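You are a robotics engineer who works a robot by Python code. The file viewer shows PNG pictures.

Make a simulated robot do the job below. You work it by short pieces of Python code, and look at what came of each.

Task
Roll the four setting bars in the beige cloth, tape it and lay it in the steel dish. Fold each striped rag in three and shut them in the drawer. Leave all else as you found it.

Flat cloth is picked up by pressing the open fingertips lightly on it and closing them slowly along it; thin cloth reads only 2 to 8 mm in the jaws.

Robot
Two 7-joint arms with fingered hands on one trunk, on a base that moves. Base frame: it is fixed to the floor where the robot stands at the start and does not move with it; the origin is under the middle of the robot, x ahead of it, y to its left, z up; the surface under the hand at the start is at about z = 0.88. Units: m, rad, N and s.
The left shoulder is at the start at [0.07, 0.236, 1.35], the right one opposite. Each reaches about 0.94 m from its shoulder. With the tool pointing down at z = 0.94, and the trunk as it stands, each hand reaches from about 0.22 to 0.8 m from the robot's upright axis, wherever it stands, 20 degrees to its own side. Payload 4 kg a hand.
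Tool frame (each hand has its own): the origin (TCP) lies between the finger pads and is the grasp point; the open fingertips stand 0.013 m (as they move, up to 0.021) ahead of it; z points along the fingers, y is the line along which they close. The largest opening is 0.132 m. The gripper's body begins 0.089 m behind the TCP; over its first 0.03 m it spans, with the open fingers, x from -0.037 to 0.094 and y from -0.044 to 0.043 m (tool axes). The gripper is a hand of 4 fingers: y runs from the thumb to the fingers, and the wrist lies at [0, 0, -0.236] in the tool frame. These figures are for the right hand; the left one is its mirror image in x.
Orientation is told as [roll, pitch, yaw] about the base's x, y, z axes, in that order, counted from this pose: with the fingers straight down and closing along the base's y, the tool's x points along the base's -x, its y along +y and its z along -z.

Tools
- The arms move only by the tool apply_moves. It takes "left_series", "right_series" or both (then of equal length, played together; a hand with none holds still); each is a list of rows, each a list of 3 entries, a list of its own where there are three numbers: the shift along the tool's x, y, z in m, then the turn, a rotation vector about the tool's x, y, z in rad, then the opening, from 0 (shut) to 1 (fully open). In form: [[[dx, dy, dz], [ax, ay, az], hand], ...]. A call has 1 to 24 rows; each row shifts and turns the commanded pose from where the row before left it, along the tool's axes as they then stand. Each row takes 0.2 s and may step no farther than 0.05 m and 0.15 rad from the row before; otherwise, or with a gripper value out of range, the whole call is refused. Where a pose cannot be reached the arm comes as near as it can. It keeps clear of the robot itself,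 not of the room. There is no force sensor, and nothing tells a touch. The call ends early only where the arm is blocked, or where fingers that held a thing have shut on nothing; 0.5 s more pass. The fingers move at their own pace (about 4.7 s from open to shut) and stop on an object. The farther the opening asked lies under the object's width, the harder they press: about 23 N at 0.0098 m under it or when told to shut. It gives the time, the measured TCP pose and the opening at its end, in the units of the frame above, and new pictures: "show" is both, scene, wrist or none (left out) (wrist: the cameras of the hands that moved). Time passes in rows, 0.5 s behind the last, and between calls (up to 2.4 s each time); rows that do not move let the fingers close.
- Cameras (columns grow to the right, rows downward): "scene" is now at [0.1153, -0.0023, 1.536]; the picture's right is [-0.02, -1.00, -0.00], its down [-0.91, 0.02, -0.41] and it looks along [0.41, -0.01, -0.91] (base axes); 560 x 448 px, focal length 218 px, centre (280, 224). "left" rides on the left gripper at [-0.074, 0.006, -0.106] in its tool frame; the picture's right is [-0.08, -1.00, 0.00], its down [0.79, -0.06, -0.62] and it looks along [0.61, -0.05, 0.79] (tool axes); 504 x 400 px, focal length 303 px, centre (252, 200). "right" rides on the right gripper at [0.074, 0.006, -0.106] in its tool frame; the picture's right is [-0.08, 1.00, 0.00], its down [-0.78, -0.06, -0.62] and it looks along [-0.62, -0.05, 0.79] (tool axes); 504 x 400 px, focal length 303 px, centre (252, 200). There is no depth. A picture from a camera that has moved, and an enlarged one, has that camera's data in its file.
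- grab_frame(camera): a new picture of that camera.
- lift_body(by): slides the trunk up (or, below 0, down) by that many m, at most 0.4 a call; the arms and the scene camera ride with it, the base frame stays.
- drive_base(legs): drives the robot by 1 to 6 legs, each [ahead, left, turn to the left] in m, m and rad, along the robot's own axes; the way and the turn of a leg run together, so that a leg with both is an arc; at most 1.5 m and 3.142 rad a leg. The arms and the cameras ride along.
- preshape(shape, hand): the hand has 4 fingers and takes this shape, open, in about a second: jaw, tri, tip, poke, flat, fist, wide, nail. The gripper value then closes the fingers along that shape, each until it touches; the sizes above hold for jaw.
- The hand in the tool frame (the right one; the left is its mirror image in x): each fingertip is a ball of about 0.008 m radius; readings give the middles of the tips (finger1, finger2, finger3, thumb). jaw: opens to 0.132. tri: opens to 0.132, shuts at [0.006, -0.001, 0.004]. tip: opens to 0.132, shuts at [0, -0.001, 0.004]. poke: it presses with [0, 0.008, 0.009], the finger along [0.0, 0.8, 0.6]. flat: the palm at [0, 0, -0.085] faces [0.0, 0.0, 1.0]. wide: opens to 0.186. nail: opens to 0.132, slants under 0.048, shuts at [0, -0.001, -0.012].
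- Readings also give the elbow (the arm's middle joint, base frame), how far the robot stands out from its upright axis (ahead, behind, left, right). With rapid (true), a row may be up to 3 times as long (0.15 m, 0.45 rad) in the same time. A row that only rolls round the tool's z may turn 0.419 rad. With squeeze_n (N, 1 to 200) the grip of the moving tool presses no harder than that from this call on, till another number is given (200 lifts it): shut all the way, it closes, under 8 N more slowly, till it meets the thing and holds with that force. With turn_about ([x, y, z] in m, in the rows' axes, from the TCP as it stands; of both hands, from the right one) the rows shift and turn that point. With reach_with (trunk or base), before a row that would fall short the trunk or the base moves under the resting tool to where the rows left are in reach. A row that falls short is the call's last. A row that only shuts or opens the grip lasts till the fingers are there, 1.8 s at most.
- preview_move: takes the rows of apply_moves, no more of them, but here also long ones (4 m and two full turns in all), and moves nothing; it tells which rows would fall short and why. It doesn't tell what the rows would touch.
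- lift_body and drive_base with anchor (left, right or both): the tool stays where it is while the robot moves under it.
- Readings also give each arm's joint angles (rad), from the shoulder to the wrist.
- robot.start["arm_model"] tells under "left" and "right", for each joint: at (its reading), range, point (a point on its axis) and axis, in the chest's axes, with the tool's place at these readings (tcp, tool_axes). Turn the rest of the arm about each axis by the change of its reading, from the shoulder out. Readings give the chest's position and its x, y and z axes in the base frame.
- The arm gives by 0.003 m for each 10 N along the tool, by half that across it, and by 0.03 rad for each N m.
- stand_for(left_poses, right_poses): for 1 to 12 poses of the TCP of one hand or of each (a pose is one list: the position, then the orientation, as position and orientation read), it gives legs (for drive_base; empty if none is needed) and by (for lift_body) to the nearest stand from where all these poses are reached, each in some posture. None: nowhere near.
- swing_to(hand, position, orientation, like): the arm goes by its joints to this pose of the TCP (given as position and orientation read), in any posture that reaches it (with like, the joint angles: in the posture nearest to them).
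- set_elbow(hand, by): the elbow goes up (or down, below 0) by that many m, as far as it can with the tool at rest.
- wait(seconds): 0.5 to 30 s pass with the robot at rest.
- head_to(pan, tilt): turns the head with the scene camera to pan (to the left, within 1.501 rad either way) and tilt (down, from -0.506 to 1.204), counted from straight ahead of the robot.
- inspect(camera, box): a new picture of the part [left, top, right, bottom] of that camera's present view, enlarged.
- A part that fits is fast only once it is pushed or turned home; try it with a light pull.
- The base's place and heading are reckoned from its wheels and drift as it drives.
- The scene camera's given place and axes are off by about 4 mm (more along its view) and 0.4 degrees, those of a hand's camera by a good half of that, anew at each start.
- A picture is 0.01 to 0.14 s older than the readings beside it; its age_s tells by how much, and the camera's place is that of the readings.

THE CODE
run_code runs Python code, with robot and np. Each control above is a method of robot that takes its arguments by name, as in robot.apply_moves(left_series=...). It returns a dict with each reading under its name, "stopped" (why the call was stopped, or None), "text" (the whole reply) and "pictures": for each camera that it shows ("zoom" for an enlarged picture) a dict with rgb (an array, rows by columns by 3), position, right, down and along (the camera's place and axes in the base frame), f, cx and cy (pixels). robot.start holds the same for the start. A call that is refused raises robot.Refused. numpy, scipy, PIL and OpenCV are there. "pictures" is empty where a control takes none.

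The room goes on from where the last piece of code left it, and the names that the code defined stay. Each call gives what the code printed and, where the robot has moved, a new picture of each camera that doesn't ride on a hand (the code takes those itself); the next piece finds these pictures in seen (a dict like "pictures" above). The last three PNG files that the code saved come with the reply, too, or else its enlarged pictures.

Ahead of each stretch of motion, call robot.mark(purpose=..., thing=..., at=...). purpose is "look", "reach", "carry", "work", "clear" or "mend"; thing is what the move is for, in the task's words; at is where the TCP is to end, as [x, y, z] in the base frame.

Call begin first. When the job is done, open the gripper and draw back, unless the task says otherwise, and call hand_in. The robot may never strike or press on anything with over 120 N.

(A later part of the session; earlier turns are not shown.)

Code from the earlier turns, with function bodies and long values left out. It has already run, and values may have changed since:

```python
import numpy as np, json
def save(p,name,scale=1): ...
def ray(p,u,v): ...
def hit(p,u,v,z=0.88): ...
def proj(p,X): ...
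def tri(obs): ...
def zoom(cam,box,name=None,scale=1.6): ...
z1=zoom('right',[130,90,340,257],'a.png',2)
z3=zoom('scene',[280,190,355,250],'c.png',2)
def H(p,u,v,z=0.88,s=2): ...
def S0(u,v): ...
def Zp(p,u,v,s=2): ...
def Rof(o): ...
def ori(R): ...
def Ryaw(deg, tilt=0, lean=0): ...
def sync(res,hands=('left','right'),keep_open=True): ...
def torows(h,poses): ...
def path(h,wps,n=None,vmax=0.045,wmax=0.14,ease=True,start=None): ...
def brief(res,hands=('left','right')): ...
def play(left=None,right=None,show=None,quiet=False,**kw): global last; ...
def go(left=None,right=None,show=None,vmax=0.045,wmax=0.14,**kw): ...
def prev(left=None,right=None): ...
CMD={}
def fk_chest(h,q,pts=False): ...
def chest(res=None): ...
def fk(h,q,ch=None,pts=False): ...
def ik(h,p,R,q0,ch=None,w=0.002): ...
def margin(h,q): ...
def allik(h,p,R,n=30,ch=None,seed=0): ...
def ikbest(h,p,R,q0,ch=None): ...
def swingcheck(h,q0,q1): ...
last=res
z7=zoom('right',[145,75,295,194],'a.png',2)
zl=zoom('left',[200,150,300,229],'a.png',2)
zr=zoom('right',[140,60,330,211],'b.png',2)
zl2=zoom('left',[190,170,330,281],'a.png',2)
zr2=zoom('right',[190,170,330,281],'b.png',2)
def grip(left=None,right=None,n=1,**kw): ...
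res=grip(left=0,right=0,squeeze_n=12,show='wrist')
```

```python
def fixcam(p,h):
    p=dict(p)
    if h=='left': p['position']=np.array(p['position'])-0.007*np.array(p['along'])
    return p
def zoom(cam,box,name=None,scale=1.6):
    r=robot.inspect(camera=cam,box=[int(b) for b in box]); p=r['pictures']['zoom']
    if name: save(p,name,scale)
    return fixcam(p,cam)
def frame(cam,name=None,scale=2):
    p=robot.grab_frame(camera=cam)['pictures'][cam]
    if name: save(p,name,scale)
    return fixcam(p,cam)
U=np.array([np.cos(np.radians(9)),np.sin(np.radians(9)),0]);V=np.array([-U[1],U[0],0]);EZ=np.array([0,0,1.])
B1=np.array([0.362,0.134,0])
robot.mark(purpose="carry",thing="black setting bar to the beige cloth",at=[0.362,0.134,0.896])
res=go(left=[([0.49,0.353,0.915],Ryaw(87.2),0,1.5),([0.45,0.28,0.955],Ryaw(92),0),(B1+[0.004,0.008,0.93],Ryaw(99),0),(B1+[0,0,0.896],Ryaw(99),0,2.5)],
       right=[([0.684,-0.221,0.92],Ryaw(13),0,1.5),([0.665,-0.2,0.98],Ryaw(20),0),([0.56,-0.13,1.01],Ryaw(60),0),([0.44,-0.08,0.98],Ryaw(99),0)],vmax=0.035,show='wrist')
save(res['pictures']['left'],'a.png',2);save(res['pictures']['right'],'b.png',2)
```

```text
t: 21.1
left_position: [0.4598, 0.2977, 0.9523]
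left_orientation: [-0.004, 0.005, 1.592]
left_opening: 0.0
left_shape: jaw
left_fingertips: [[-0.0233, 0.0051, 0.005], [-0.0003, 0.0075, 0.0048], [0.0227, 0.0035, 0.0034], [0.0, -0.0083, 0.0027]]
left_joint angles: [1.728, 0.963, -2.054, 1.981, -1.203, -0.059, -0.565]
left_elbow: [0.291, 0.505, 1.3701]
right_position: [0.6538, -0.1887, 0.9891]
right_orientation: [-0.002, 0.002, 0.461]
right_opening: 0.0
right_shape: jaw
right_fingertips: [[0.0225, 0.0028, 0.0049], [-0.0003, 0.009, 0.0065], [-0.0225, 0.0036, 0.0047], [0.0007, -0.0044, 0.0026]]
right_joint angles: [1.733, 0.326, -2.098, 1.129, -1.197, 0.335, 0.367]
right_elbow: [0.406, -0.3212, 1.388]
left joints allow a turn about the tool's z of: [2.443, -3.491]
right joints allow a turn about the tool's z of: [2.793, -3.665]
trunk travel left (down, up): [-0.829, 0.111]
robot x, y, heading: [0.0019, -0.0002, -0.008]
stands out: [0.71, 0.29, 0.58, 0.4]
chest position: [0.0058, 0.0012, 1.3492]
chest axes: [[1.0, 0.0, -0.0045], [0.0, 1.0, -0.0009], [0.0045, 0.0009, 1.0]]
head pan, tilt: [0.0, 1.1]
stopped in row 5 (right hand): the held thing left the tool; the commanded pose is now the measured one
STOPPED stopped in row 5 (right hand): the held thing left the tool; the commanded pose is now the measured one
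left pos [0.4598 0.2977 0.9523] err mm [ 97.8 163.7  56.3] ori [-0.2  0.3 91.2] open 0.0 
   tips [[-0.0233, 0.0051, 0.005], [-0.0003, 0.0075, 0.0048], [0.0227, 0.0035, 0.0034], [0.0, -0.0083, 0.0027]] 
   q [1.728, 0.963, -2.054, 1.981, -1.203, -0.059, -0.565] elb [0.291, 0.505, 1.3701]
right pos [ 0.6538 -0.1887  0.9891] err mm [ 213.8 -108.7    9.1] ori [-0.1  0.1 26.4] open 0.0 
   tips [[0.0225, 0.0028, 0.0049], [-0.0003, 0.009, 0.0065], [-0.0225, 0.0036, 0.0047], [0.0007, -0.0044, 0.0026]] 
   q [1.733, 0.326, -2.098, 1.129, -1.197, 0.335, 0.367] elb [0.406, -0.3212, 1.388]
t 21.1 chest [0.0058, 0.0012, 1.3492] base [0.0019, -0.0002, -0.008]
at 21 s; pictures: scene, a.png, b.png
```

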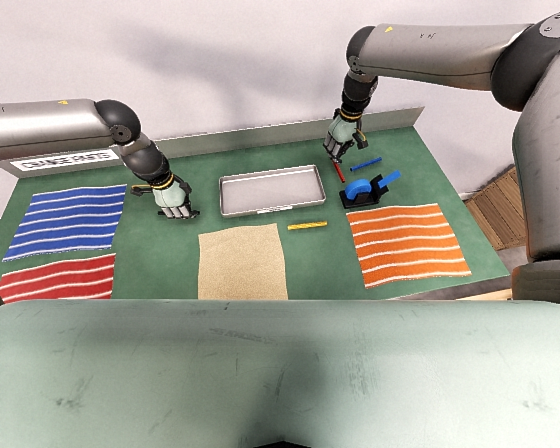

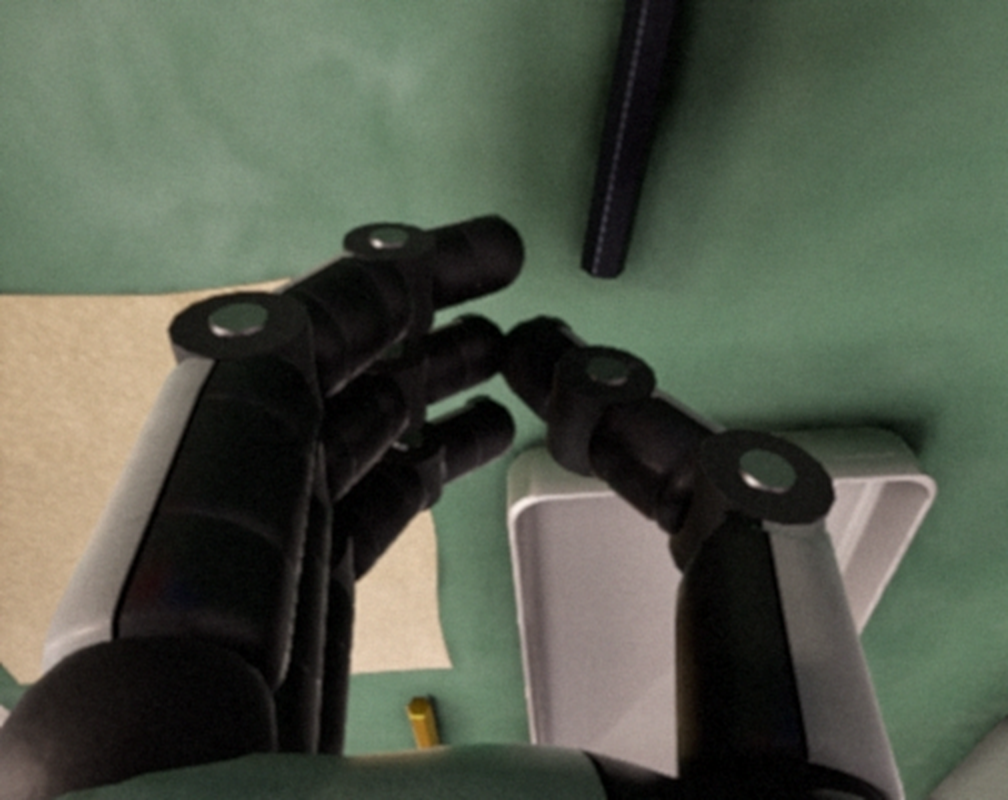

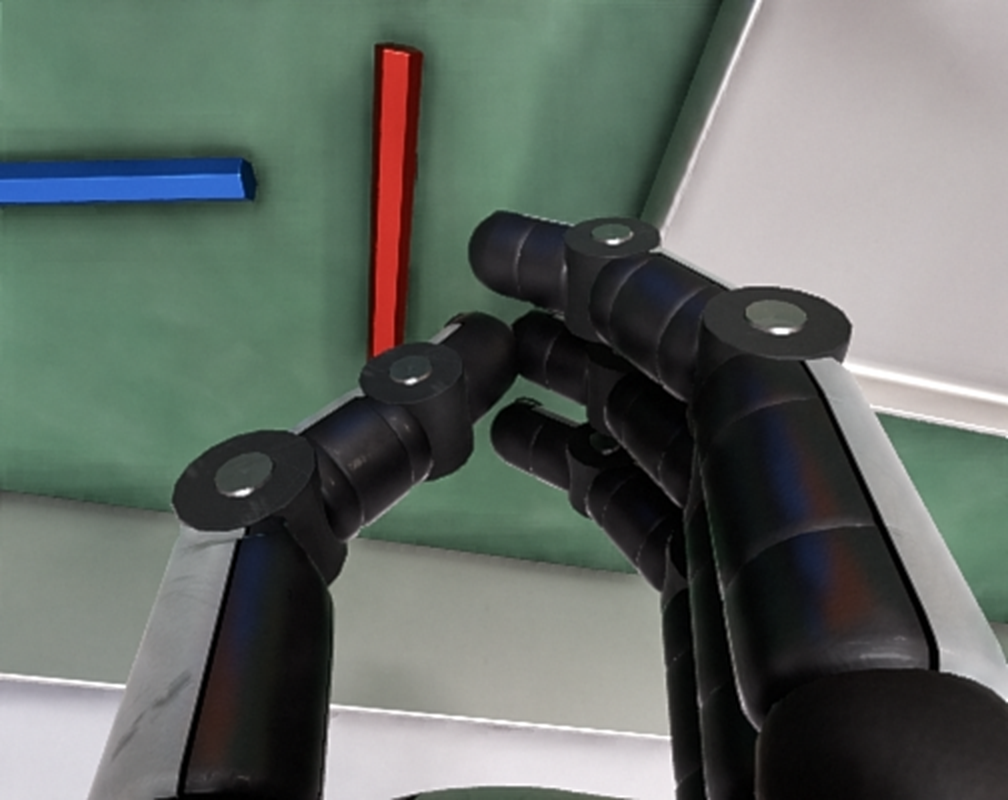

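```python
def play(left=None,right=None,show=None,quiet=False,**kw):
    global last
    seq={h:list(s) for h,s in (('left',left),('right',right)) if s is not None}
    N=max(len(s) for s in seq.values())
    for h,s in seq.items(): s+= [s[-1]]*(N-len(s))
    k=int(np.ceil(N/24));m=int(np.ceil(N/k))
    for i in range(0,N,m):
        args={h+'_series':torows(h,s[i:i+m]) for h,s in seq.items()}
        if show and i+m>=N: args['show']=show
        res=robot.apply_moves(**args,**kw); last=res
        for h,s in seq.items(): CMD[h]=list(s[min(N,i+m)-1])
        if res.get('stopped') or 'short' in res['text']:
            print(res['text'].split('head pan')[-1]); sync(res,tuple(seq)); break
    if not quiet: brief(res,tuple(seq))
    return res
sync(last)
pL=frame('left');pR=frame('right')
print('black',H(pL,604,274,.892),H(pL,655,0,.892));print('red',H(pR,397,50,.892),H(pR,387,355,.892))
robot.mark(purpose="mend",thing="black and red setting bars",at=[0.49,0.354,0.89])
def shape(s,h):
    global last
    res=robot.preshape(shape=s,hand=h); last=res; CMD[h][2]=1.0
    return res
res=shape('nail','left');res=shape('nail','right');brief(res)
```

```text
black [0.4916 0.2943 0.892 ] [0.4894 0.3652 0.892 ]
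red [ 0.6233 -0.2353  0.892 ] [ 0.7287 -0.2098  0.892 ]
left pos [0.4592 0.2979 0.9523] err mm [-0.6  0.2  0. ] ori [-0.1  0.3 91.2] open 0.131 
   tips [[-0.0233, 0.1012, -0.0109], [-0.0001, 0.0728, 0.0054], [0.0226, 0.1019, -0.0124], [0.0007, -0.0758, 0.0044]] 
   q [1.728, 0.963, -2.054, 1.981, -1.203, -0.058, -0.567] elb [0.2901, 0.5049, 1.3701]
right pos [ 0.6532 -0.1888  0.9896] err mm [-0.6 -0.1  0.5] ori [ 0.   0.1 26.3] open 0.132 
   tips [[0.0226, 0.0988, -0.01], [-0.0002, 0.0712, 0.0065], [-0.0229, 0.0993, -0.0097], [0.0001, -0.0698, 0.0056]] 
   q [1.733, 0.326, -2.098, 1.127, -1.197, 0.335, 0.367] elb [0.406, -0.3212, 1.388]
t 23.0 chest [0.0056, 0.0011, 1.3492] base [0.0019, -0.0002, -0.008]
at 23 s; pictures: scene
```

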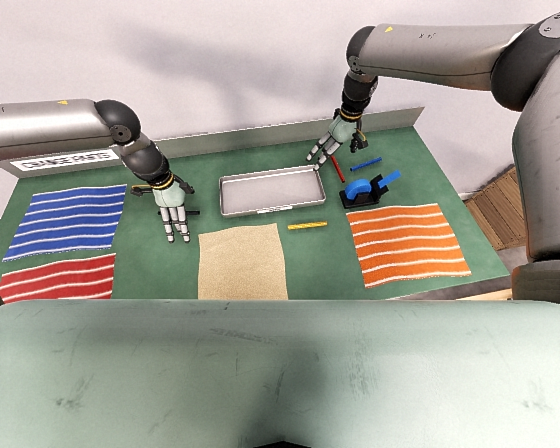

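```python
res=go(left=[([0.490,0.358,0.925],Ryaw(91.5),0.026,15)],right=[([0.6845,-0.2212,0.945],Ryaw(13.5),0.026,15)],show='wrist')
save(res['pictures']['left'],'a.png',2);save(res['pictures']['right'],'b.png',2)
```

```text
left pos [0.4896 0.3585 0.9255] err mm [-0.4  0.5  0.5] ori [ 0.  -0.1 91.6] open 0.0256 
   tips [[-0.0232, 0.103, -0.012], [-0.0003, 0.021, -0.0105], [0.0227, 0.1027, -0.0124], [0.0, -0.0237, -0.0129]] 
   q [1.682, 1.002, -2.08, 1.78, -1.15, -0.03, -0.785] elb [0.28, 0.5141, 1.3579]
right pos [ 0.6845 -0.221   0.9458] err mm [0.  0.2 0.8] ori [ 0.   0.1 13.7] open 0.0264 
   tips [[0.0235, 0.1022, -0.0114], [0.0004, 0.0215, -0.0105], [-0.0233, 0.1024, -0.0121], [0.0004, -0.0225, -0.0116]] 
   q [1.611, 0.253, -2.131, 0.829, -1.169, 0.391, 0.407] elb [0.413, -0.297, 1.3459]
t 26.7 chest [0.0058, 0.0013, 1.3492] base [0.0019, -0.0002, -0.008]
at 27 s; pictures: scene, a.png, b.png
```

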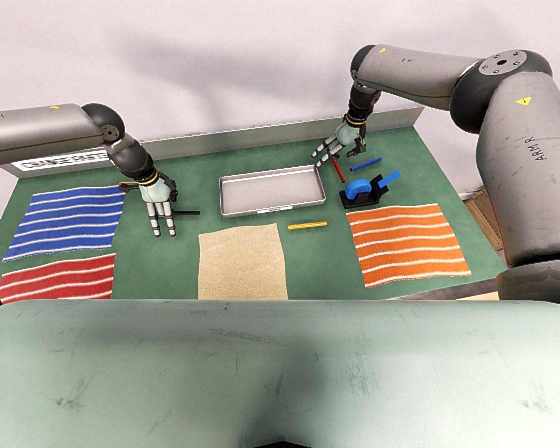

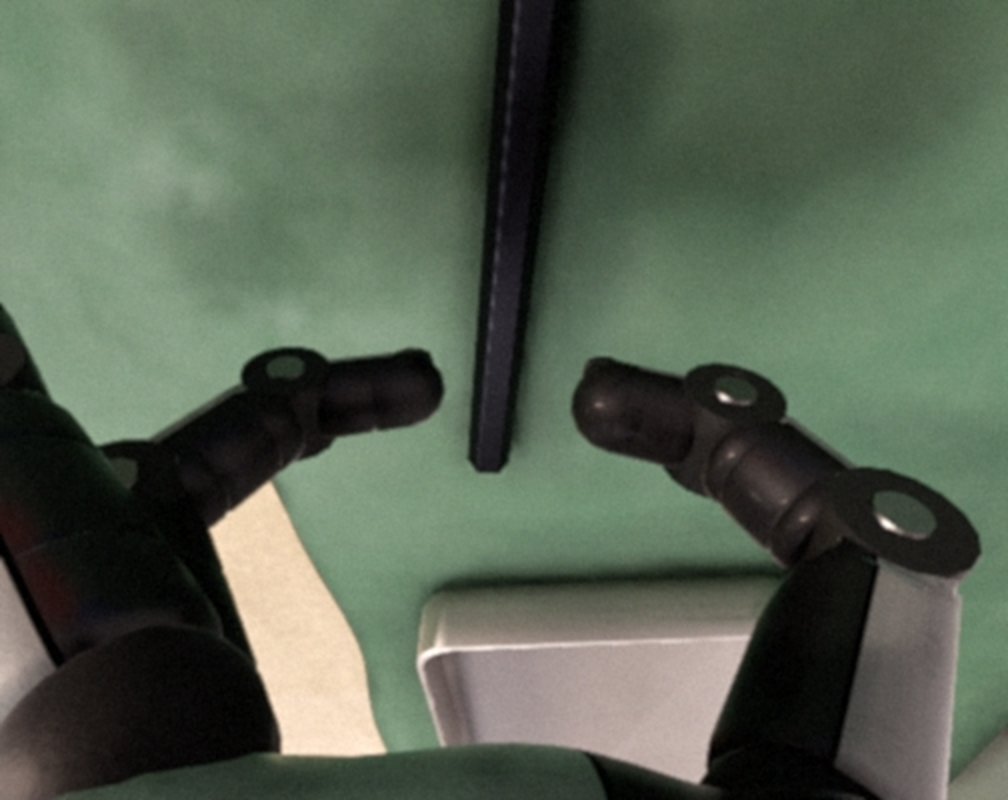

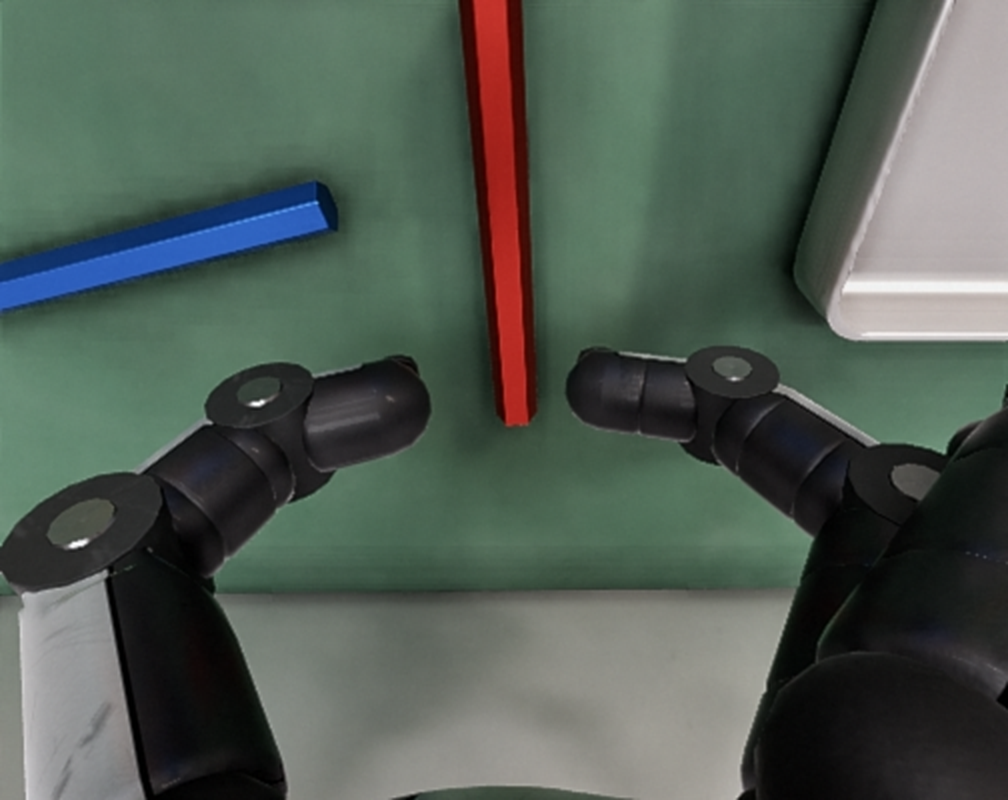

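```python
pL=frame('left');pR=frame('right')
a=H(pL,487,471,.892);b=H(pL,533,0,.892);d=(b-a)/np.linalg.norm(b-a);print('black',a,b,a+d*0.068,np.degrees(np.arctan2(d[1],d[0])))
print('blue',H(pR,322,213,.892),H(pR,0,292,.892))
bk_c=a+d*0.068
# length of black from the earlier scene enlargement
print(np.linalg.norm(H(z3,456,324,.892)-H(z3,793,714,.892)))
BL=np.array([0.709,-0.3335,0])
prev(right=[([0.70,-0.27,0.995],Ryaw(60)),(BL+[0,0,0.96],Ryaw(113)),(BL+[0,0,0.878],Ryaw(113))])
```

```text
black [0.4909 0.2936 0.892 ] [0.4886 0.4251 0.892 ] [0.4897 0.3615 0.892 ] 91.03301226024054
blue [ 0.6797 -0.2723  0.892 ] [ 0.7191 -0.3663  0.892 ]
0.13802449983093235
right hand would fall short: row 3 (row 3: joint 3 at its end (1 is at the shoulder); short by 0.011 m and 0.0 rad; another posture of the arm reaches the last pose; with reach_with the robot looks for a place from which the rows are in reach)
right fingertips at the last pose, as now bent (base frame): [[0.623, -0.395, 0.89], [0.689, -0.342, 0.89], [0.606, -0.352, 0.89], [0.73, -0.325, 0.891]]
at 27 s; pictures: scene
```

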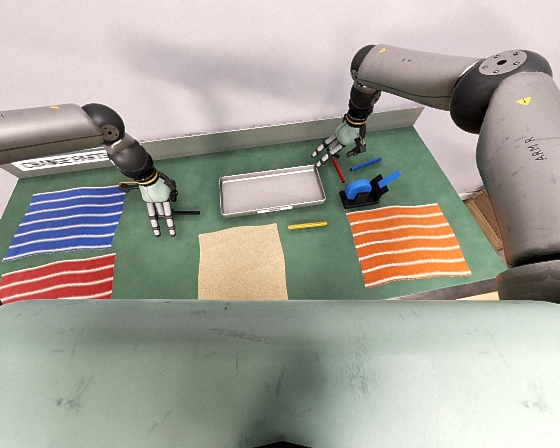

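```python
robot.mark(purpose="reach",thing="blue setting bar",at=[0.709,-0.3335,0.88])
res=go(right=[([0.695,-0.25,0.99],Ryaw(40)),(BL+[0,0,1.0],Ryaw(113))],quiet=True)
res=robot.lift_body(by=-0.06,anchor='left');last=res;sync(res);brief(res)
pR=frame('right','a.png')
```

```text
left pos [0.49   0.3583 0.9257] err mm [0. 0. 0.] ori [ 0.   0.  91.6] open 0.0256 
   tips [[-0.0232, 0.103, -0.012], [-0.0003, 0.021, -0.0105], [0.0227, 0.1027, -0.0124], [0.0, -0.0237, -0.0129]] 
   q [1.817, 1.035, -2.061, 1.847, -1.269, 0.042, -0.754] elb [0.269, 0.52, 1.3239]
right pos [ 0.7076 -0.3338  0.9415] err mm [0. 0. 0.] ori [  0.1  -0.2 112.7] open 0.0264 
   tips [[0.0235, 0.1022, -0.0114], [0.0004, 0.0215, -0.0105], [-0.0233, 0.1024, -0.0121], [0.0004, -0.0225, -0.0116]] 
   q [1.696, 0.29, -2.377, 0.632, -1.154, 0.684, -1.525] elb [0.409, -0.3141, 1.3089]
t 32.2 chest [0.0056, 0.001, 1.2894] base [0.0019, -0.0002, -0.008]
at 32 s; pictures: scene, a.png
```

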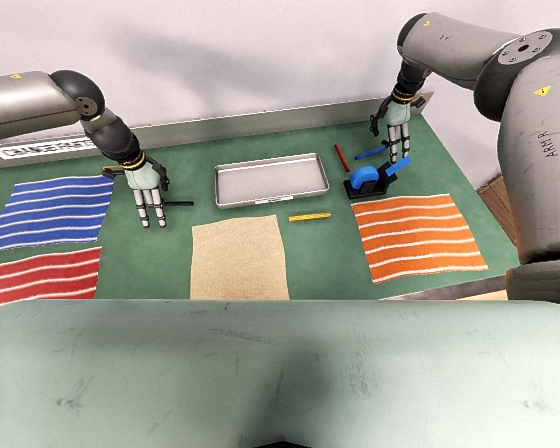

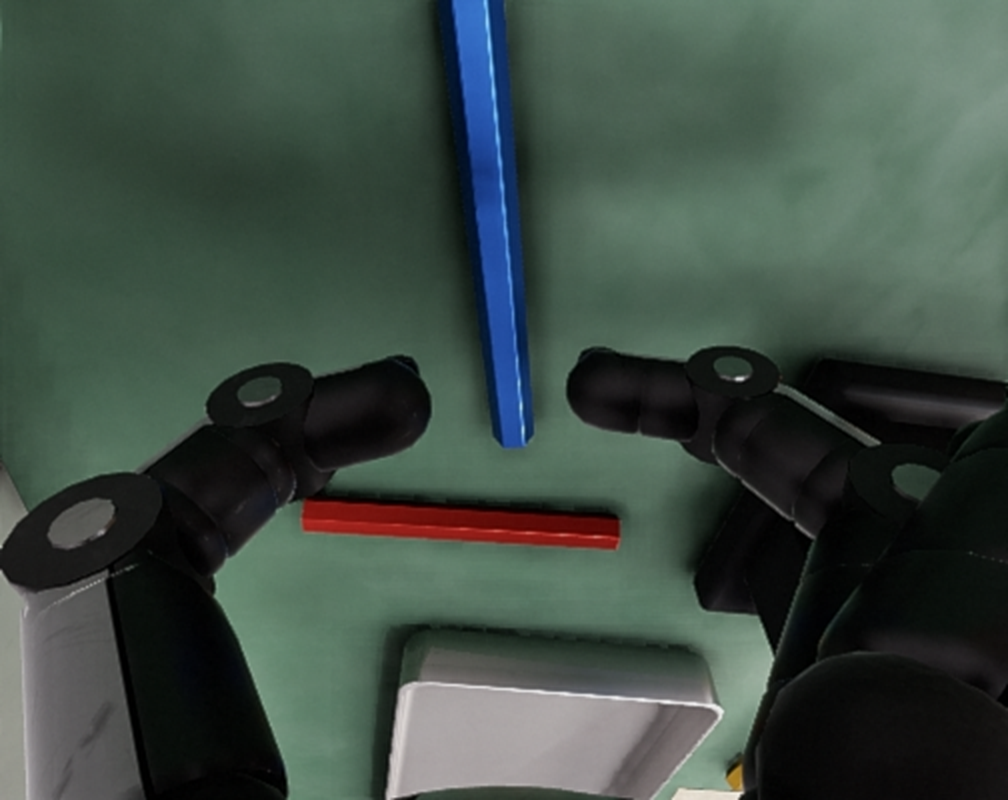

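```python
a=H(pR,514,447,.892);b=H(pR,471,0,.892);d=(b-a)/np.linalg.norm(b-a);bl_c=a+d*0.067;print('blue',a,b,bl_c,np.degrees(np.arctan2(d[1],d[0])))
def P(p,z): return np.array([p[0],p[1],z])
robot.mark(purpose="reach",thing="black and blue setting bars",at=[0.4895,0.3605,0.877])
yl=91.2;yr=np.degrees(np.arctan2(d[1],d[0]))+180
pl_=bk_c-Ryaw(yl)@np.array([0,-0.0012,0])+[0,-0.001,0];pr_=bl_c-Ryaw(yr)@np.array([0,-0.0005,0])
res=go(left=[(P(pl_,0.895),Ryaw(yl)),(P(pl_,0.8765),Ryaw(yl),None,2)],right=[(P(pr_,0.895),Ryaw(yr)),(P(pr_,0.8765),Ryaw(yr),None,2)],vmax=0.022,show='wrist')
save(res['pictures']['left'],'a.png',1.5);save(res['pictures']['right'],'b.png',1.5)
```

```text
blue [ 0.6823 -0.2696  0.892 ] [ 0.7332 -0.3901  0.892 ] [ 0.7084 -0.3313  0.892 ] -67.11560848781546
left pos [0.4878 0.3614 0.8763] err mm [-0.7  0.9 -0.2] ori [ 0.1 -0.1 91.1] open 0.0256 
   tips [[-0.0232, 0.103, -0.012], [-0.0003, 0.021, -0.0105], [0.0227, 0.1027, -0.0124], [0.0, -0.0237, -0.0129]] 
   q [1.71, 1.018, -2.082, 1.796, -1.171, -0.017, -0.794] elb [0.276, 0.517, 1.303]
right pos [ 0.7084 -0.3314  0.8761] err mm [ 0.5  0.1 -0.4] ori [ -0.3   0.  113.2] open 0.0264 
   tips [[0.0235, 0.1022, -0.0114], [0.0004, 0.0215, -0.0105], [-0.0233, 0.1024, -0.0121], [0.0004, -0.0225, -0.0116]] 
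   q [1.562, 0.25, -2.4, 0.534, -1.042, 0.682, -1.494] elb [0.412, -0.3008, 1.2639]
t 33.9 chest [0.0054, 0.0012, 1.2894] base [0.0019, -0.0002, -0.008]
at 34 s; pictures: scene, a.png, b.png
```

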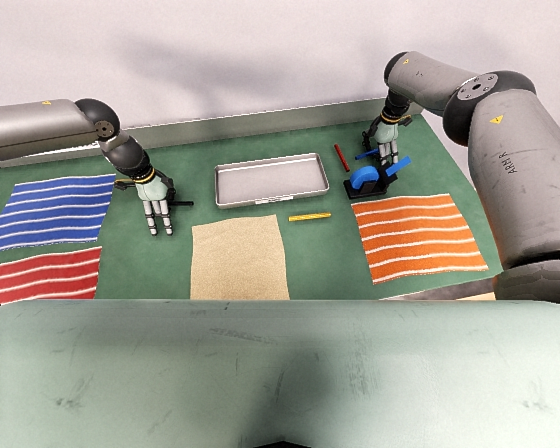

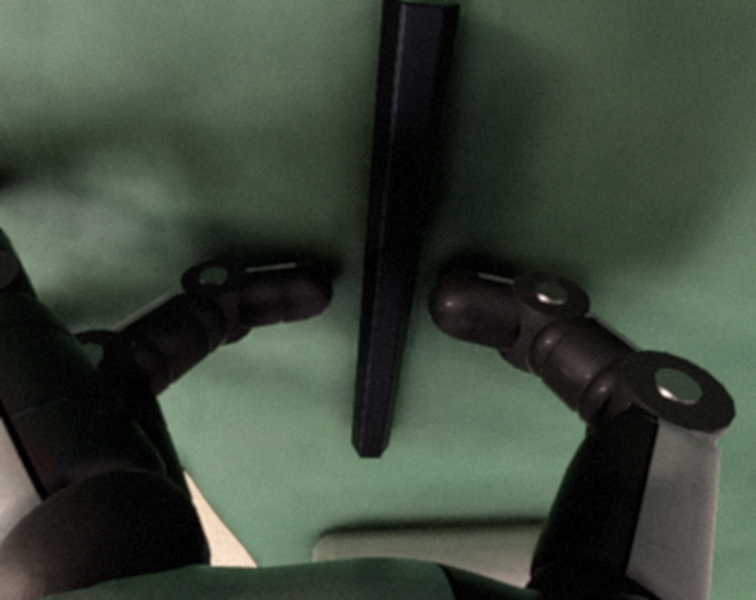

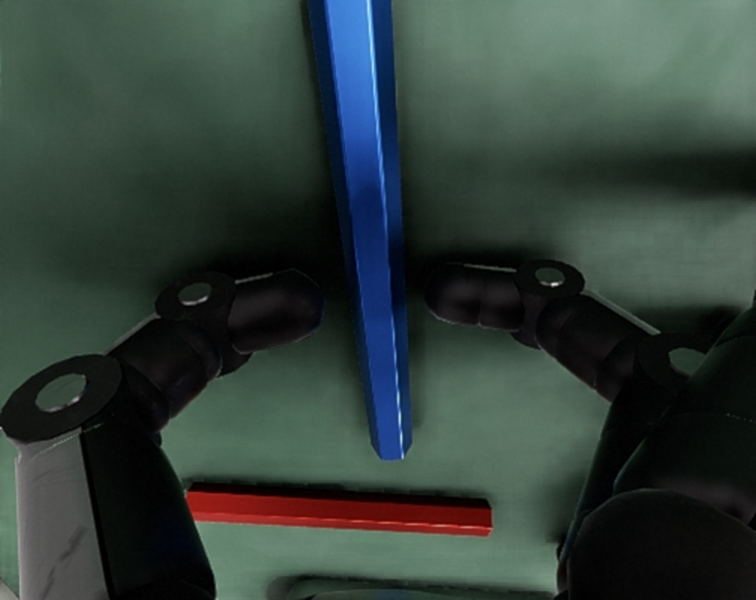

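```python
pL=fixcam(res['pictures']['left'],'left');pR=res['pictures']['right']
def intool(h,X,res=None):
    res=res or last
    return Rof(res[h+'_orientation']).T@(np.array(X)-np.array(res[h+'_position']))
for z in (0.890,0.892):
    print(z,'black',intool('left',H(pL,369,457,z,1.5)),intool('left',H(pL,425,4,z,1.5)))
    print(z,'blue',intool('right',H(pR,391,459,z,1.5)),intool('right',H(pR,349,0,z,1.5)))
print(tri([Zp(z7,82,450),Zp(z1,287,755)]),H(z1,287,755,.892),H(z1,679,600,.892))
```

```text
0.89 black [ 0.0721 -0.0026 -0.0138] [-0.07   -0.0035 -0.0136]
0.89 blue [-0.07   -0.0007 -0.0139] [ 0.0667  0.0002 -0.0139]
0.892 black [ 0.069  -0.0024 -0.0158] [-0.0702 -0.0033 -0.0156]
0.892 blue [-0.0669 -0.0006 -0.0159] [ 0.0669  0.0003 -0.0159]
(array([ 0.7327, -0.3935,  0.8982]), array([0.0007, 0.0007])) [ 0.7393 -0.3952  0.892 ] [ 0.6848 -0.2711  0.892 ]
at 34 s; pictures: none, as the robot has not moved
```

```python
res=go(left=[(CMD['left'][0]+[0.002,0,-0.003],None)],right=[(CMD['right'][0]+[0,0,-0.003],None)],vmax=0.005)
```

```text
left pos [0.4888 0.3609 0.8748] err mm [-1.7  0.4  1.3] ori [ 0.1 -0.1 91.1] open 0.0262 
   tips [[-0.0232, 0.103, -0.012], [-0.0003, 0.021, -0.0105], [0.0227, 0.1027, -0.0124], [0.0001, -0.0224, -0.0128]] 
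   q [1.703, 1.011, -2.08, 1.785, -1.168, -0.016, -0.798] elb [0.278, 0.5151, 1.3019]
right pos [ 0.7083 -0.3316  0.8758] err mm [ 0.4 -0.1  2.3] ori [ -0.4   0.  113.3] open 0.0262 
   tips [[0.0235, 0.1022, -0.0114], [0.0004, 0.02, -0.0111], [-0.0233, 0.1024, -0.0121], [-0.0006, -0.0214, -0.0128]] 
   q [1.559, 0.246, -2.407, 0.524, -1.037, 0.691, -1.492] elb [0.4119, -0.3002, 1.262]
t 34.7 chest [0.004, 0.0009, 1.2893] base [0.0019, -0.0002, -0.008]
at 35 s; pictures: scene
```

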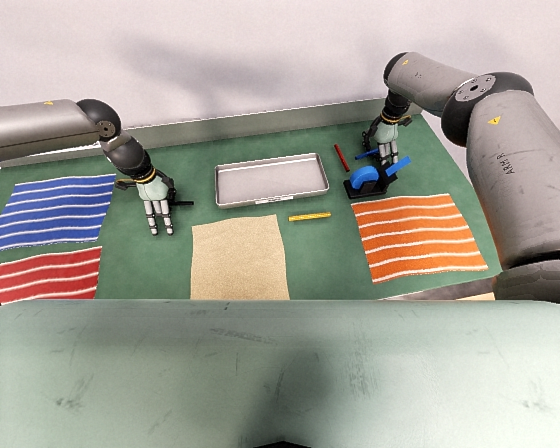

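```python
res=grip(left=0,right=0,squeeze_n=5)
robot.mark(purpose="carry",thing="black and blue setting bars to the beige cloth",at=[0.362,0.134,0.879])
def liftrows(h,steps): 
    p,R,o=CMD[h];return [(p+EZ*s,R,o) for s in np.cumsum(steps)]
res=play(liftrows('left',[.005,.008,.008,.008]),liftrows('right',[.005,.008,.008,.008]),show='wrist')
save(res['pictures']['left'],'a.png',1.5);save(res['pictures']['right'],'b.png',1.5)
```

```text
left pos [0.4881 0.3606 0.8746] err mm [-2.4  0.1  1.1] ori [ 0.5 -0.1 91.1] open 0.0126 
   tips [[-0.0234, 0.0999, -0.01], [0.0005, 0.0113, -0.0113], [0.0229, 0.0999, -0.0102], [0.0, -0.0173, -0.0124]] 
   q [1.703, 1.005, -2.082, 1.778, -1.171, -0.009, -0.799] elb [0.2792, 0.5142, 1.3021]
right pos [ 0.7068 -0.3317  0.875 ] err mm [-1.1 -0.2  1.5] ori [  0.1   0.  113.3] open 0.0136 
   tips [[0.0233, 0.0997, -0.0093], [0.0005, 0.013, -0.0118], [-0.0225, 0.1002, -0.0097], [0.0005, -0.0179, -0.0134]] 
   q [1.553, 0.234, -2.426, 0.51, -1.038, 0.71, -1.492] elb [0.4121, -0.296, 1.26]
t 36.2 chest [0.0037, 0.0006, 1.2892] base [0.0019, -0.0002, -0.008]
left pos [0.4897 0.3609 0.9022] err mm [-0.8  0.4 -0.3] ori [ 0.1  0.  91.2] open 0.01 
   tips [[-0.0231, 0.0843, 0.0001], [0.0007, 0.012, -0.0105], [0.0226, 0.0831, 0.0007], [0.0001, -0.0156, -0.013]] 
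   q [1.754, 1.031, -2.054, 1.819, -1.232, 0.01, -0.784] elb [0.2721, 0.519, 1.3119]
right pos [ 0.7088 -0.3314  0.9012] err mm [ 0.9  0.1 -1.3] ori [ -0.3   0.  113.2] open 0.0104 
   tips [[0.0224, 0.0869, -0.0014], [0.0002, 0.0116, -0.011], [-0.0224, 0.0856, 0.0003], [0.0, -0.0162, -0.0135]] 
   q [1.621, 0.276, -2.379, 0.597, -1.084, 0.663, -1.503] elb [0.4111, -0.309, 1.2838]
t 37.5 chest [0.0056, 0.0008, 1.2893] base [0.0019, -0.0002, -0.008]
at 38 s; pictures: scene, a.png, b.png
```

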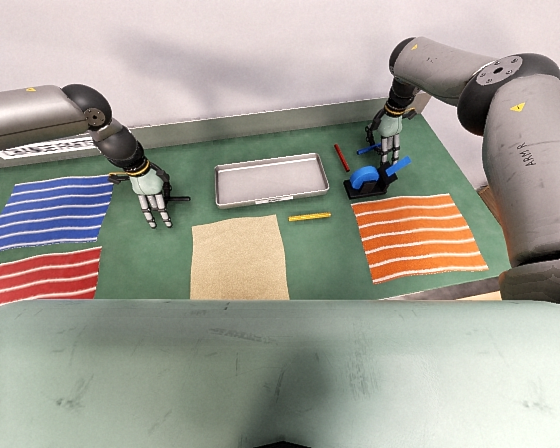

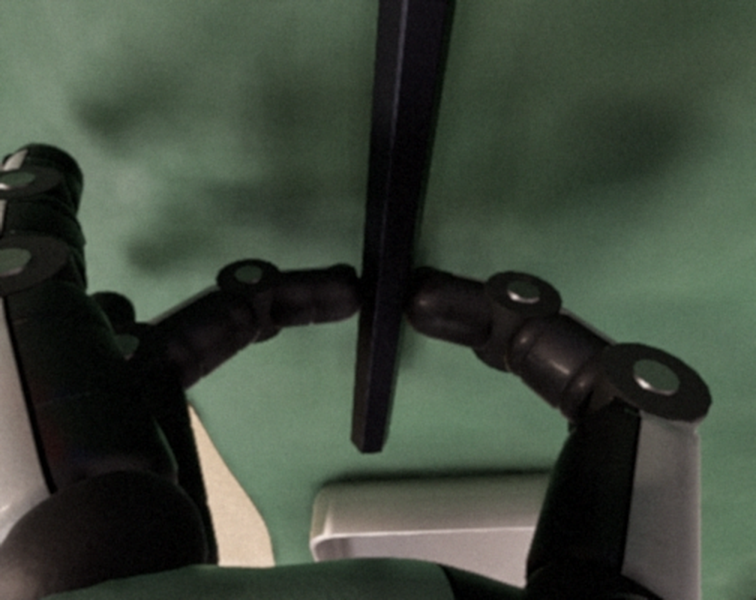

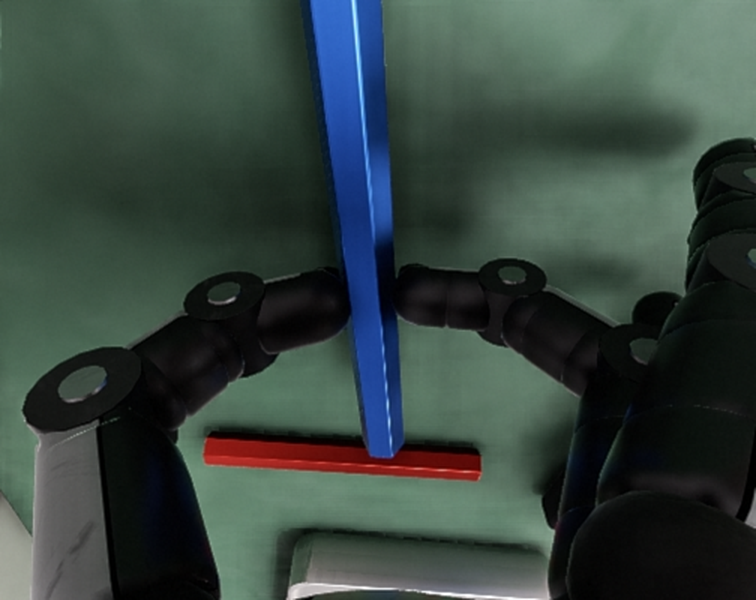

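```python
def holdat(X,R,off=(0,-0.002,-0.0105)): return np.array(X)-R@np.array(off)
Rp=Ryaw(99,tilt=-7)
res=go(left=[([0.47,0.32,0.94],Ryaw(93,-2)),(holdat(B1+[0.004,0.01,0.925],Rp),Rp),(holdat(B1+[0,0,0.8895],Rp),Rp,None,3)],
       right=[([0.706,-0.315,0.945],Ryaw(113)),([0.67,-0.19,1.0],Ryaw(108)),([0.46,-0.09,0.96],Ryaw(99))],vmax=0.03,show='wrist')
save(res['pictures']['left'],'a.png',2);save(res['pictures']['right'],'b.png',2)
```

```text
left pos [0.3582 0.1342 0.8791] err mm [-0.6  0.7 -0.2] ori [ 7.1  0.1 99. ] open 0.0098 
   tips [[-0.0237, 0.0828, 0.0014], [0.0007, 0.012, -0.0105], [0.023, 0.0826, 0.0012], [0.0001, -0.0156, -0.013]] 
   q [1.641, 0.578, -2.009, 2.171, -1.187, -0.052, 0.133] elb [0.377, 0.4009, 1.297]
right pos [ 0.4599 -0.0911  0.9585] err mm [-0.1 -1.1 -1.5] ori [ 0.1  0.1 99.2] open 0.01 
   tips [[0.0232, 0.0823, 0.002], [0.0002, 0.0116, -0.011], [-0.0229, 0.0819, 0.0008], [0.0, -0.0162, -0.0135]] 
   q [1.848, 0.421, -1.967, 1.969, -1.218, 0.126, -0.211] elb [0.39, -0.351, 1.367]
t 42.0 chest [0.005, 0.0003, 1.2883] base [0.0019, -0.0002, -0.008]
at 42 s; pictures: scene, a.png, b.png
```

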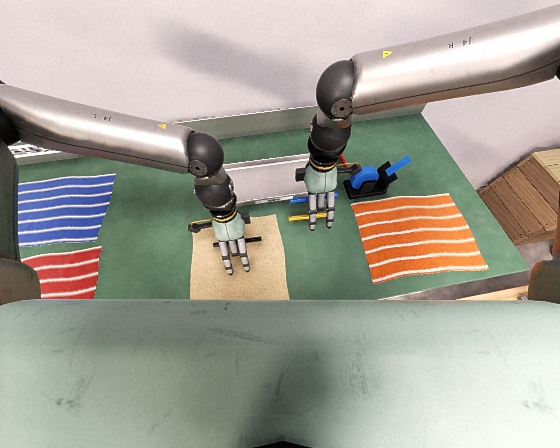

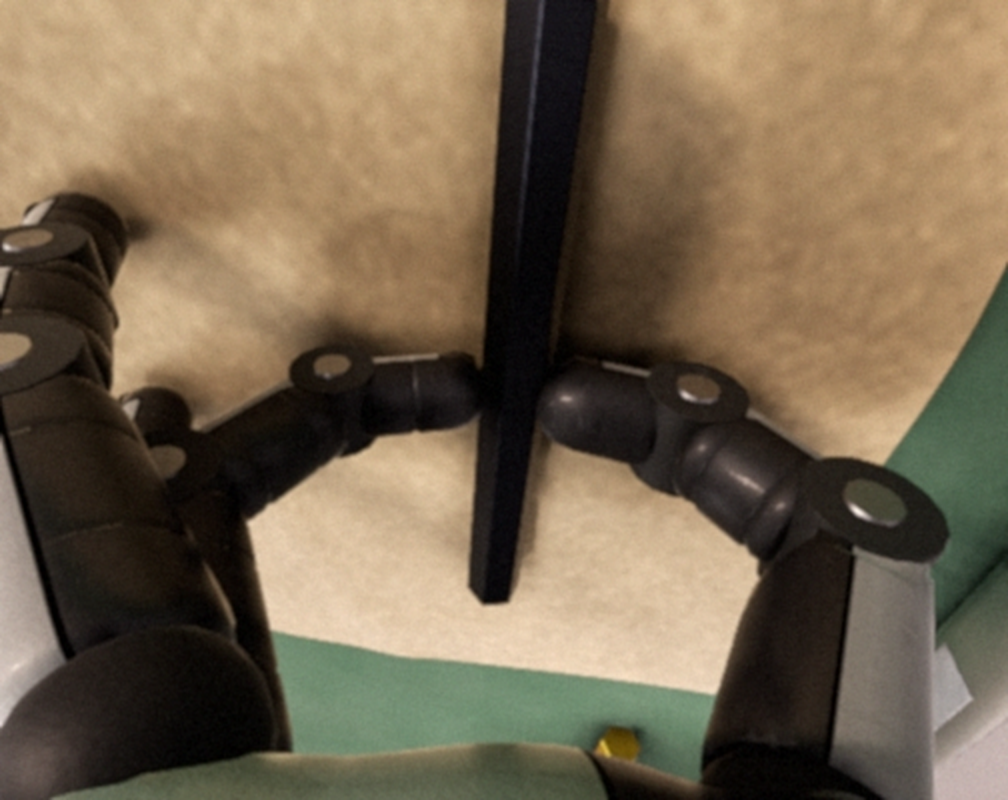

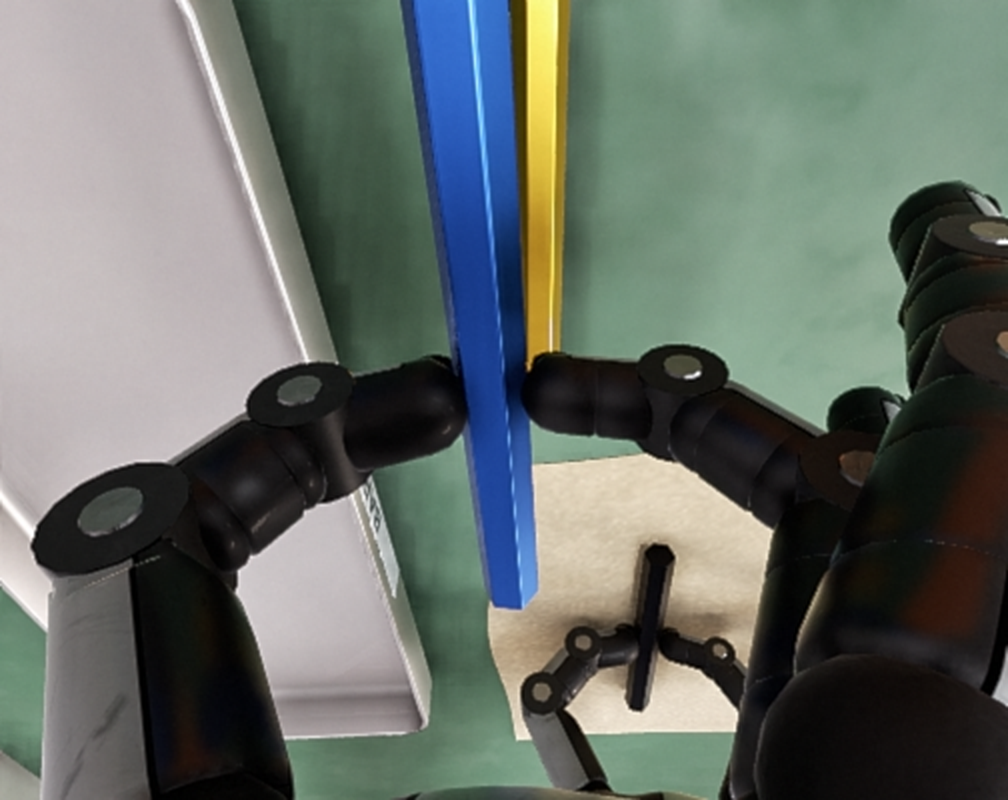

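```python
zs=zoom('scene',[170,195,310,307],'a.png',2)
```

```text
at 42 s; pictures: a.png
```

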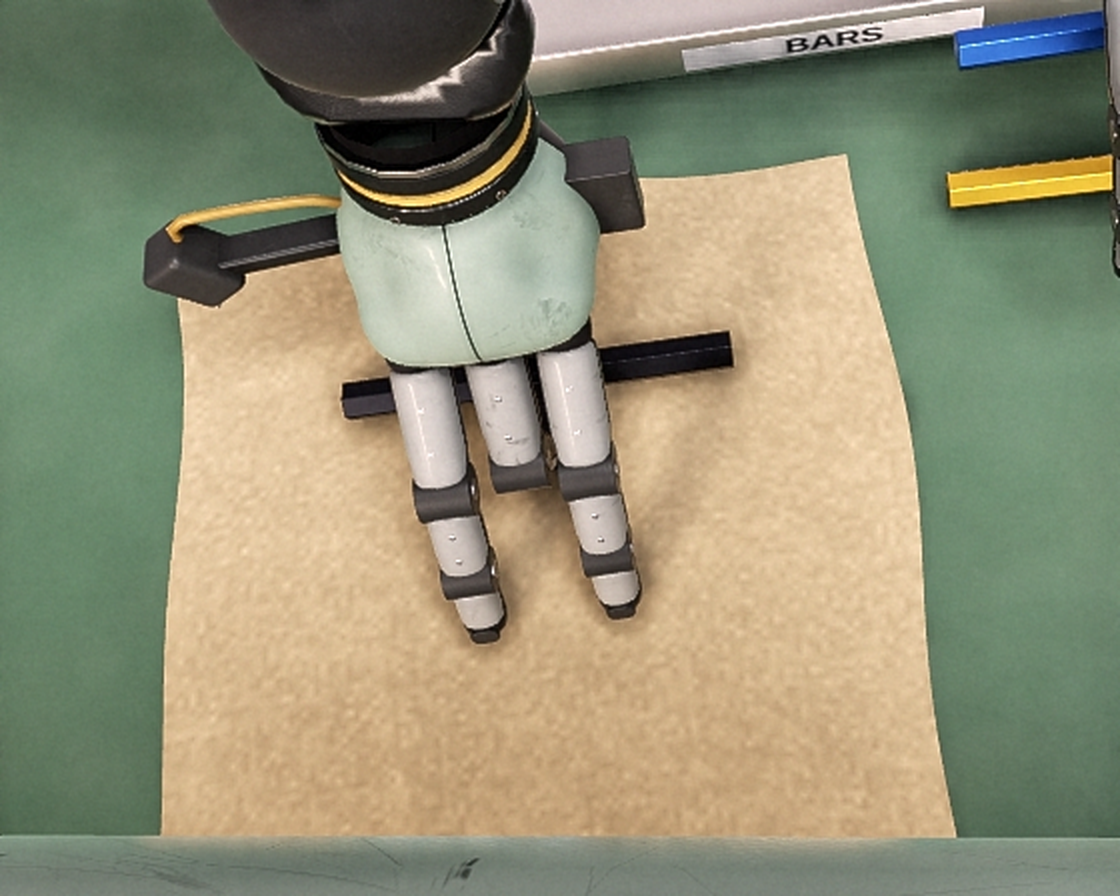

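```python
robot.mark(purpose="clear",thing="black setting bar",at=[0.40,0.33,0.97])
res=grip(left=0.026,quiet=True)
robot.mark(purpose="carry",thing="blue setting bar to the beige cloth",at=[0.346,0.131,0.892])
B2=B1-0.016*U
Rq=Ryaw(99,tilt=-2)
pl0=CMD['left'][0]
res=go(left=[(pl0+[0,0,0.03],None,None,1.5),([0.38,0.25,0.95],Ryaw(98,-2)),([0.40,0.35,0.96],Ryaw(97),None,4)],
       right=[([0.45,-0.07,0.958],None,None,3),(holdat(B2+[0.01,-0.03,0.945],Rq),Rq),(holdat(B2+[0,0,0.915],Rq),Rq,None,2)],vmax=0.035,show='wrist')
save(res['pictures']['right'],'b.png',2)
pR=res['pictures']['right']
zs=zoom('scene',[170,195,310,307],'a.png',2)
```

```text
left pos [0.3993 0.3506 0.9597] err mm [-0.7  0.6 -0.3] ori [ 0.2 -0.1 96.9] open 0.0258 
   tips [[-0.0232, 0.1027, -0.0119], [0.0, 0.0222, -0.0109], [0.0224, 0.1025, -0.0113], [0.0002, -0.0233, -0.0131]] 
   q [1.946, 1.222, -2.072, 2.204, -1.384, 0.014, -0.497] elb [0.2101, 0.553, 1.3289]
right pos [0.3434 0.1301 0.9022] err mm [-0.5 -1.  -2.4] ori [ 1.6  0.1 99.2] open 0.01 
   tips [[0.0232, 0.0823, 0.002], [0.0002, 0.0116, -0.011], [-0.0229, 0.0819, 0.0008], [0.0, -0.0162, -0.0135]] 
   q [1.698, -0.229, -1.915, 1.724, -1.18, 0.091, 0.213] elb [0.3999, -0.1278, 1.3221]
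t 46.5 chest [0.004, 0.0024, 1.29] base [0.0019, -0.0002, -0.008]
at 47 s; pictures: scene, b.png, a.png
```

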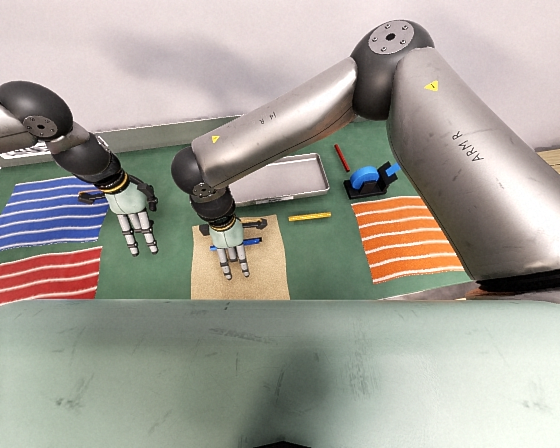

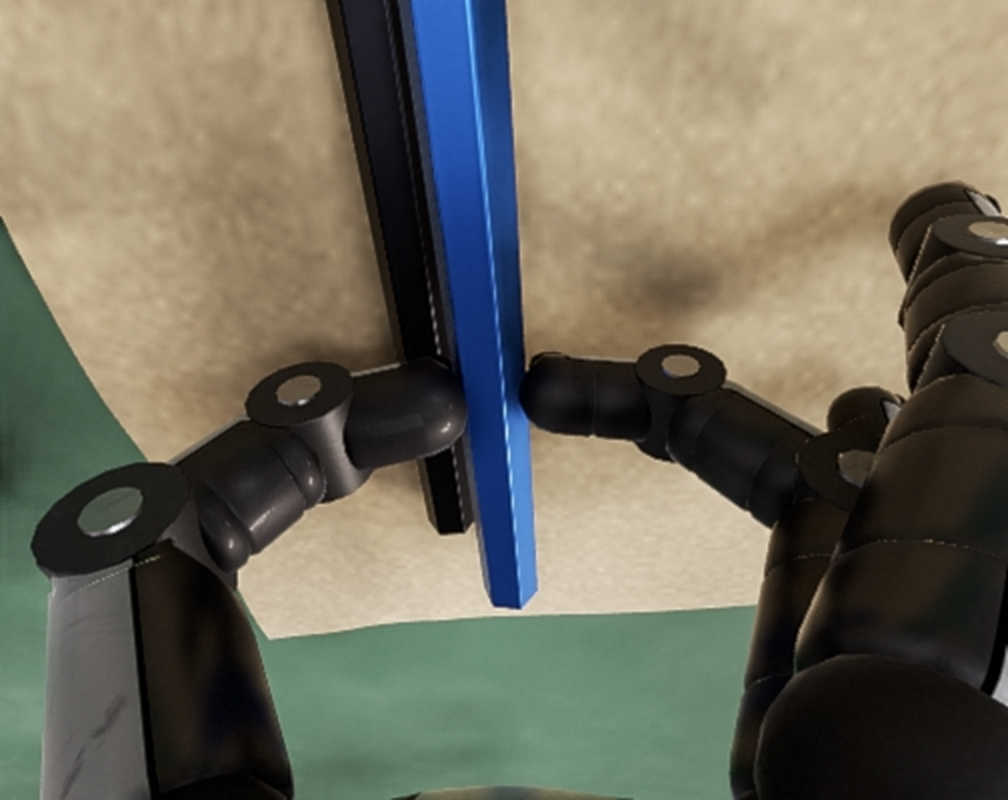

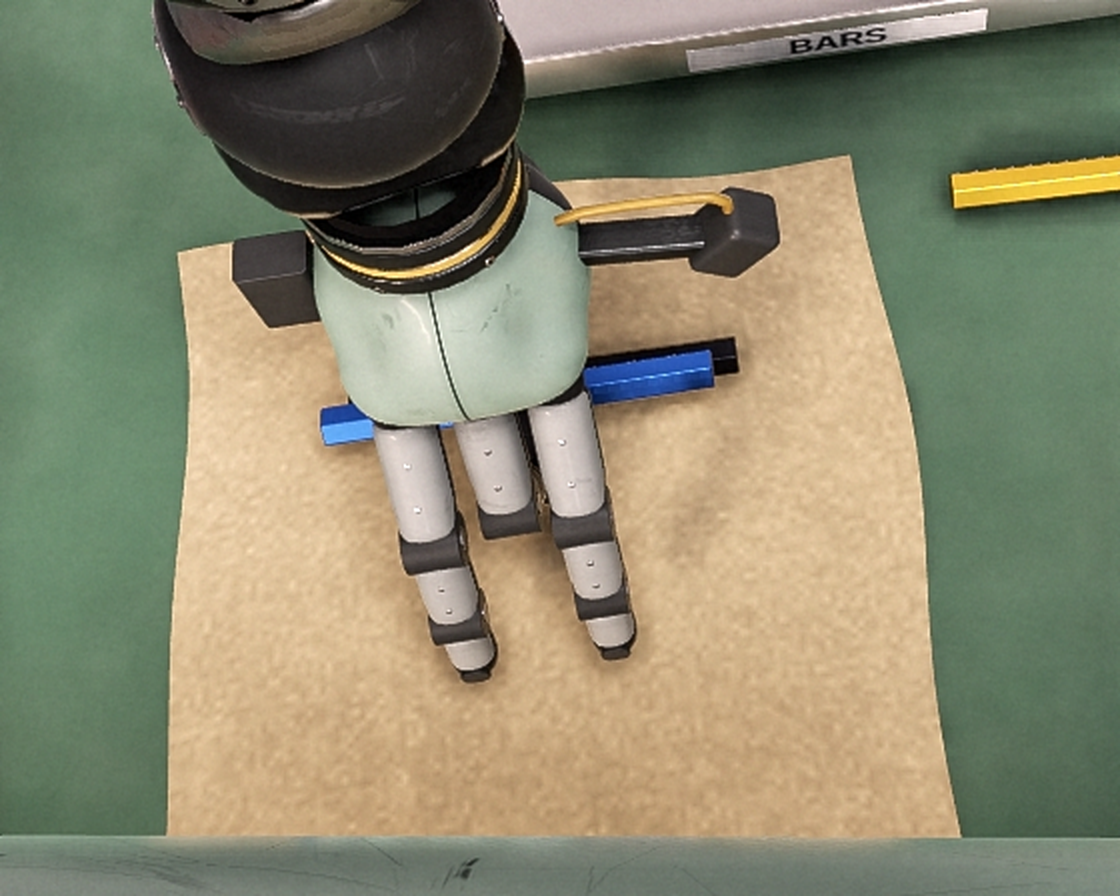

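```python
def uv(X,o=B1): X=np.array(X)-o; return np.round(np.array([X@U,X@V])*1000,1)
zb=last['right_position'][2]+0.0105
print('black far corner line',uv(H(pR,327,0,.887)),uv(H(pR,428,517,.887)),' top end',uv(H(pR,440,533,.8935)),uv(H(pR,462,533,.8935)))
print('blue',uv(H(pR,398,0,zb)),uv(H(pR,507,0,zb)),uv(H(pR,487,590,zb)),uv(H(pR,537,590,zb)))
```

```text
black far corner line [  4.9 -67.5] [ 7.6 61.5]  top end [ 3.6 61.4] [-2.7 62.1]
blue [-10.  -68.3] [-24.4 -67.2] [-9.8 62.9] [-23.   64.4]
at 47 s; pictures: none, as the robot has not moved
```

```python
res=go(right=[(CMD['right'][0]+[0,-0.002,-0.010],None,None,2)],quiet=True)
robot.mark(purpose="clear",thing="blue setting bar",at=[0.344,0.129,0.9])
res=grip(right=0.026,show='wrist')
pR=res['pictures']['right'];save(pR,'a.png',2)
RD=np.array([0.6843,-0.2210,0]);YL=np.array([0.4478,-0.0865,0])
prev(right=[([0.36,0.11,0.94],Ryaw(101)),([0.55,-0.08,1.0],Ryaw(150)),(RD+[0,0.01,1.0],Ryaw(193.5)),(RD+[0,0,0.874],Ryaw(193.5))])
```

```text
right pos [0.343  0.1279 0.8921] err mm [-0.9 -1.2 -2.5] ori [ 1.6  0.2 99.2] open 0.0264 
   tips [[0.0229, 0.1003, -0.0103], [0.0012, 0.0213, -0.0111], [-0.0223, 0.1008, -0.0115], [0.0001, -0.0231, -0.013]] 
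   q [1.681, -0.229, -1.934, 1.719, -1.169, 0.073, 0.208] elb [0.4009, -0.1281, 1.315]
t 49.1 chest [0.0039, 0.0028, 1.29] base [0.0019, -0.0002, -0.008]
every row is in reach
right fingertips at the last pose, as now bent (base frame): [[0.731, -0.313, 0.884], [0.69, -0.242, 0.885], [0.687, -0.326, 0.884], [0.679, -0.199, 0.886]]
at 49 s; pictures: scene, a.png
```

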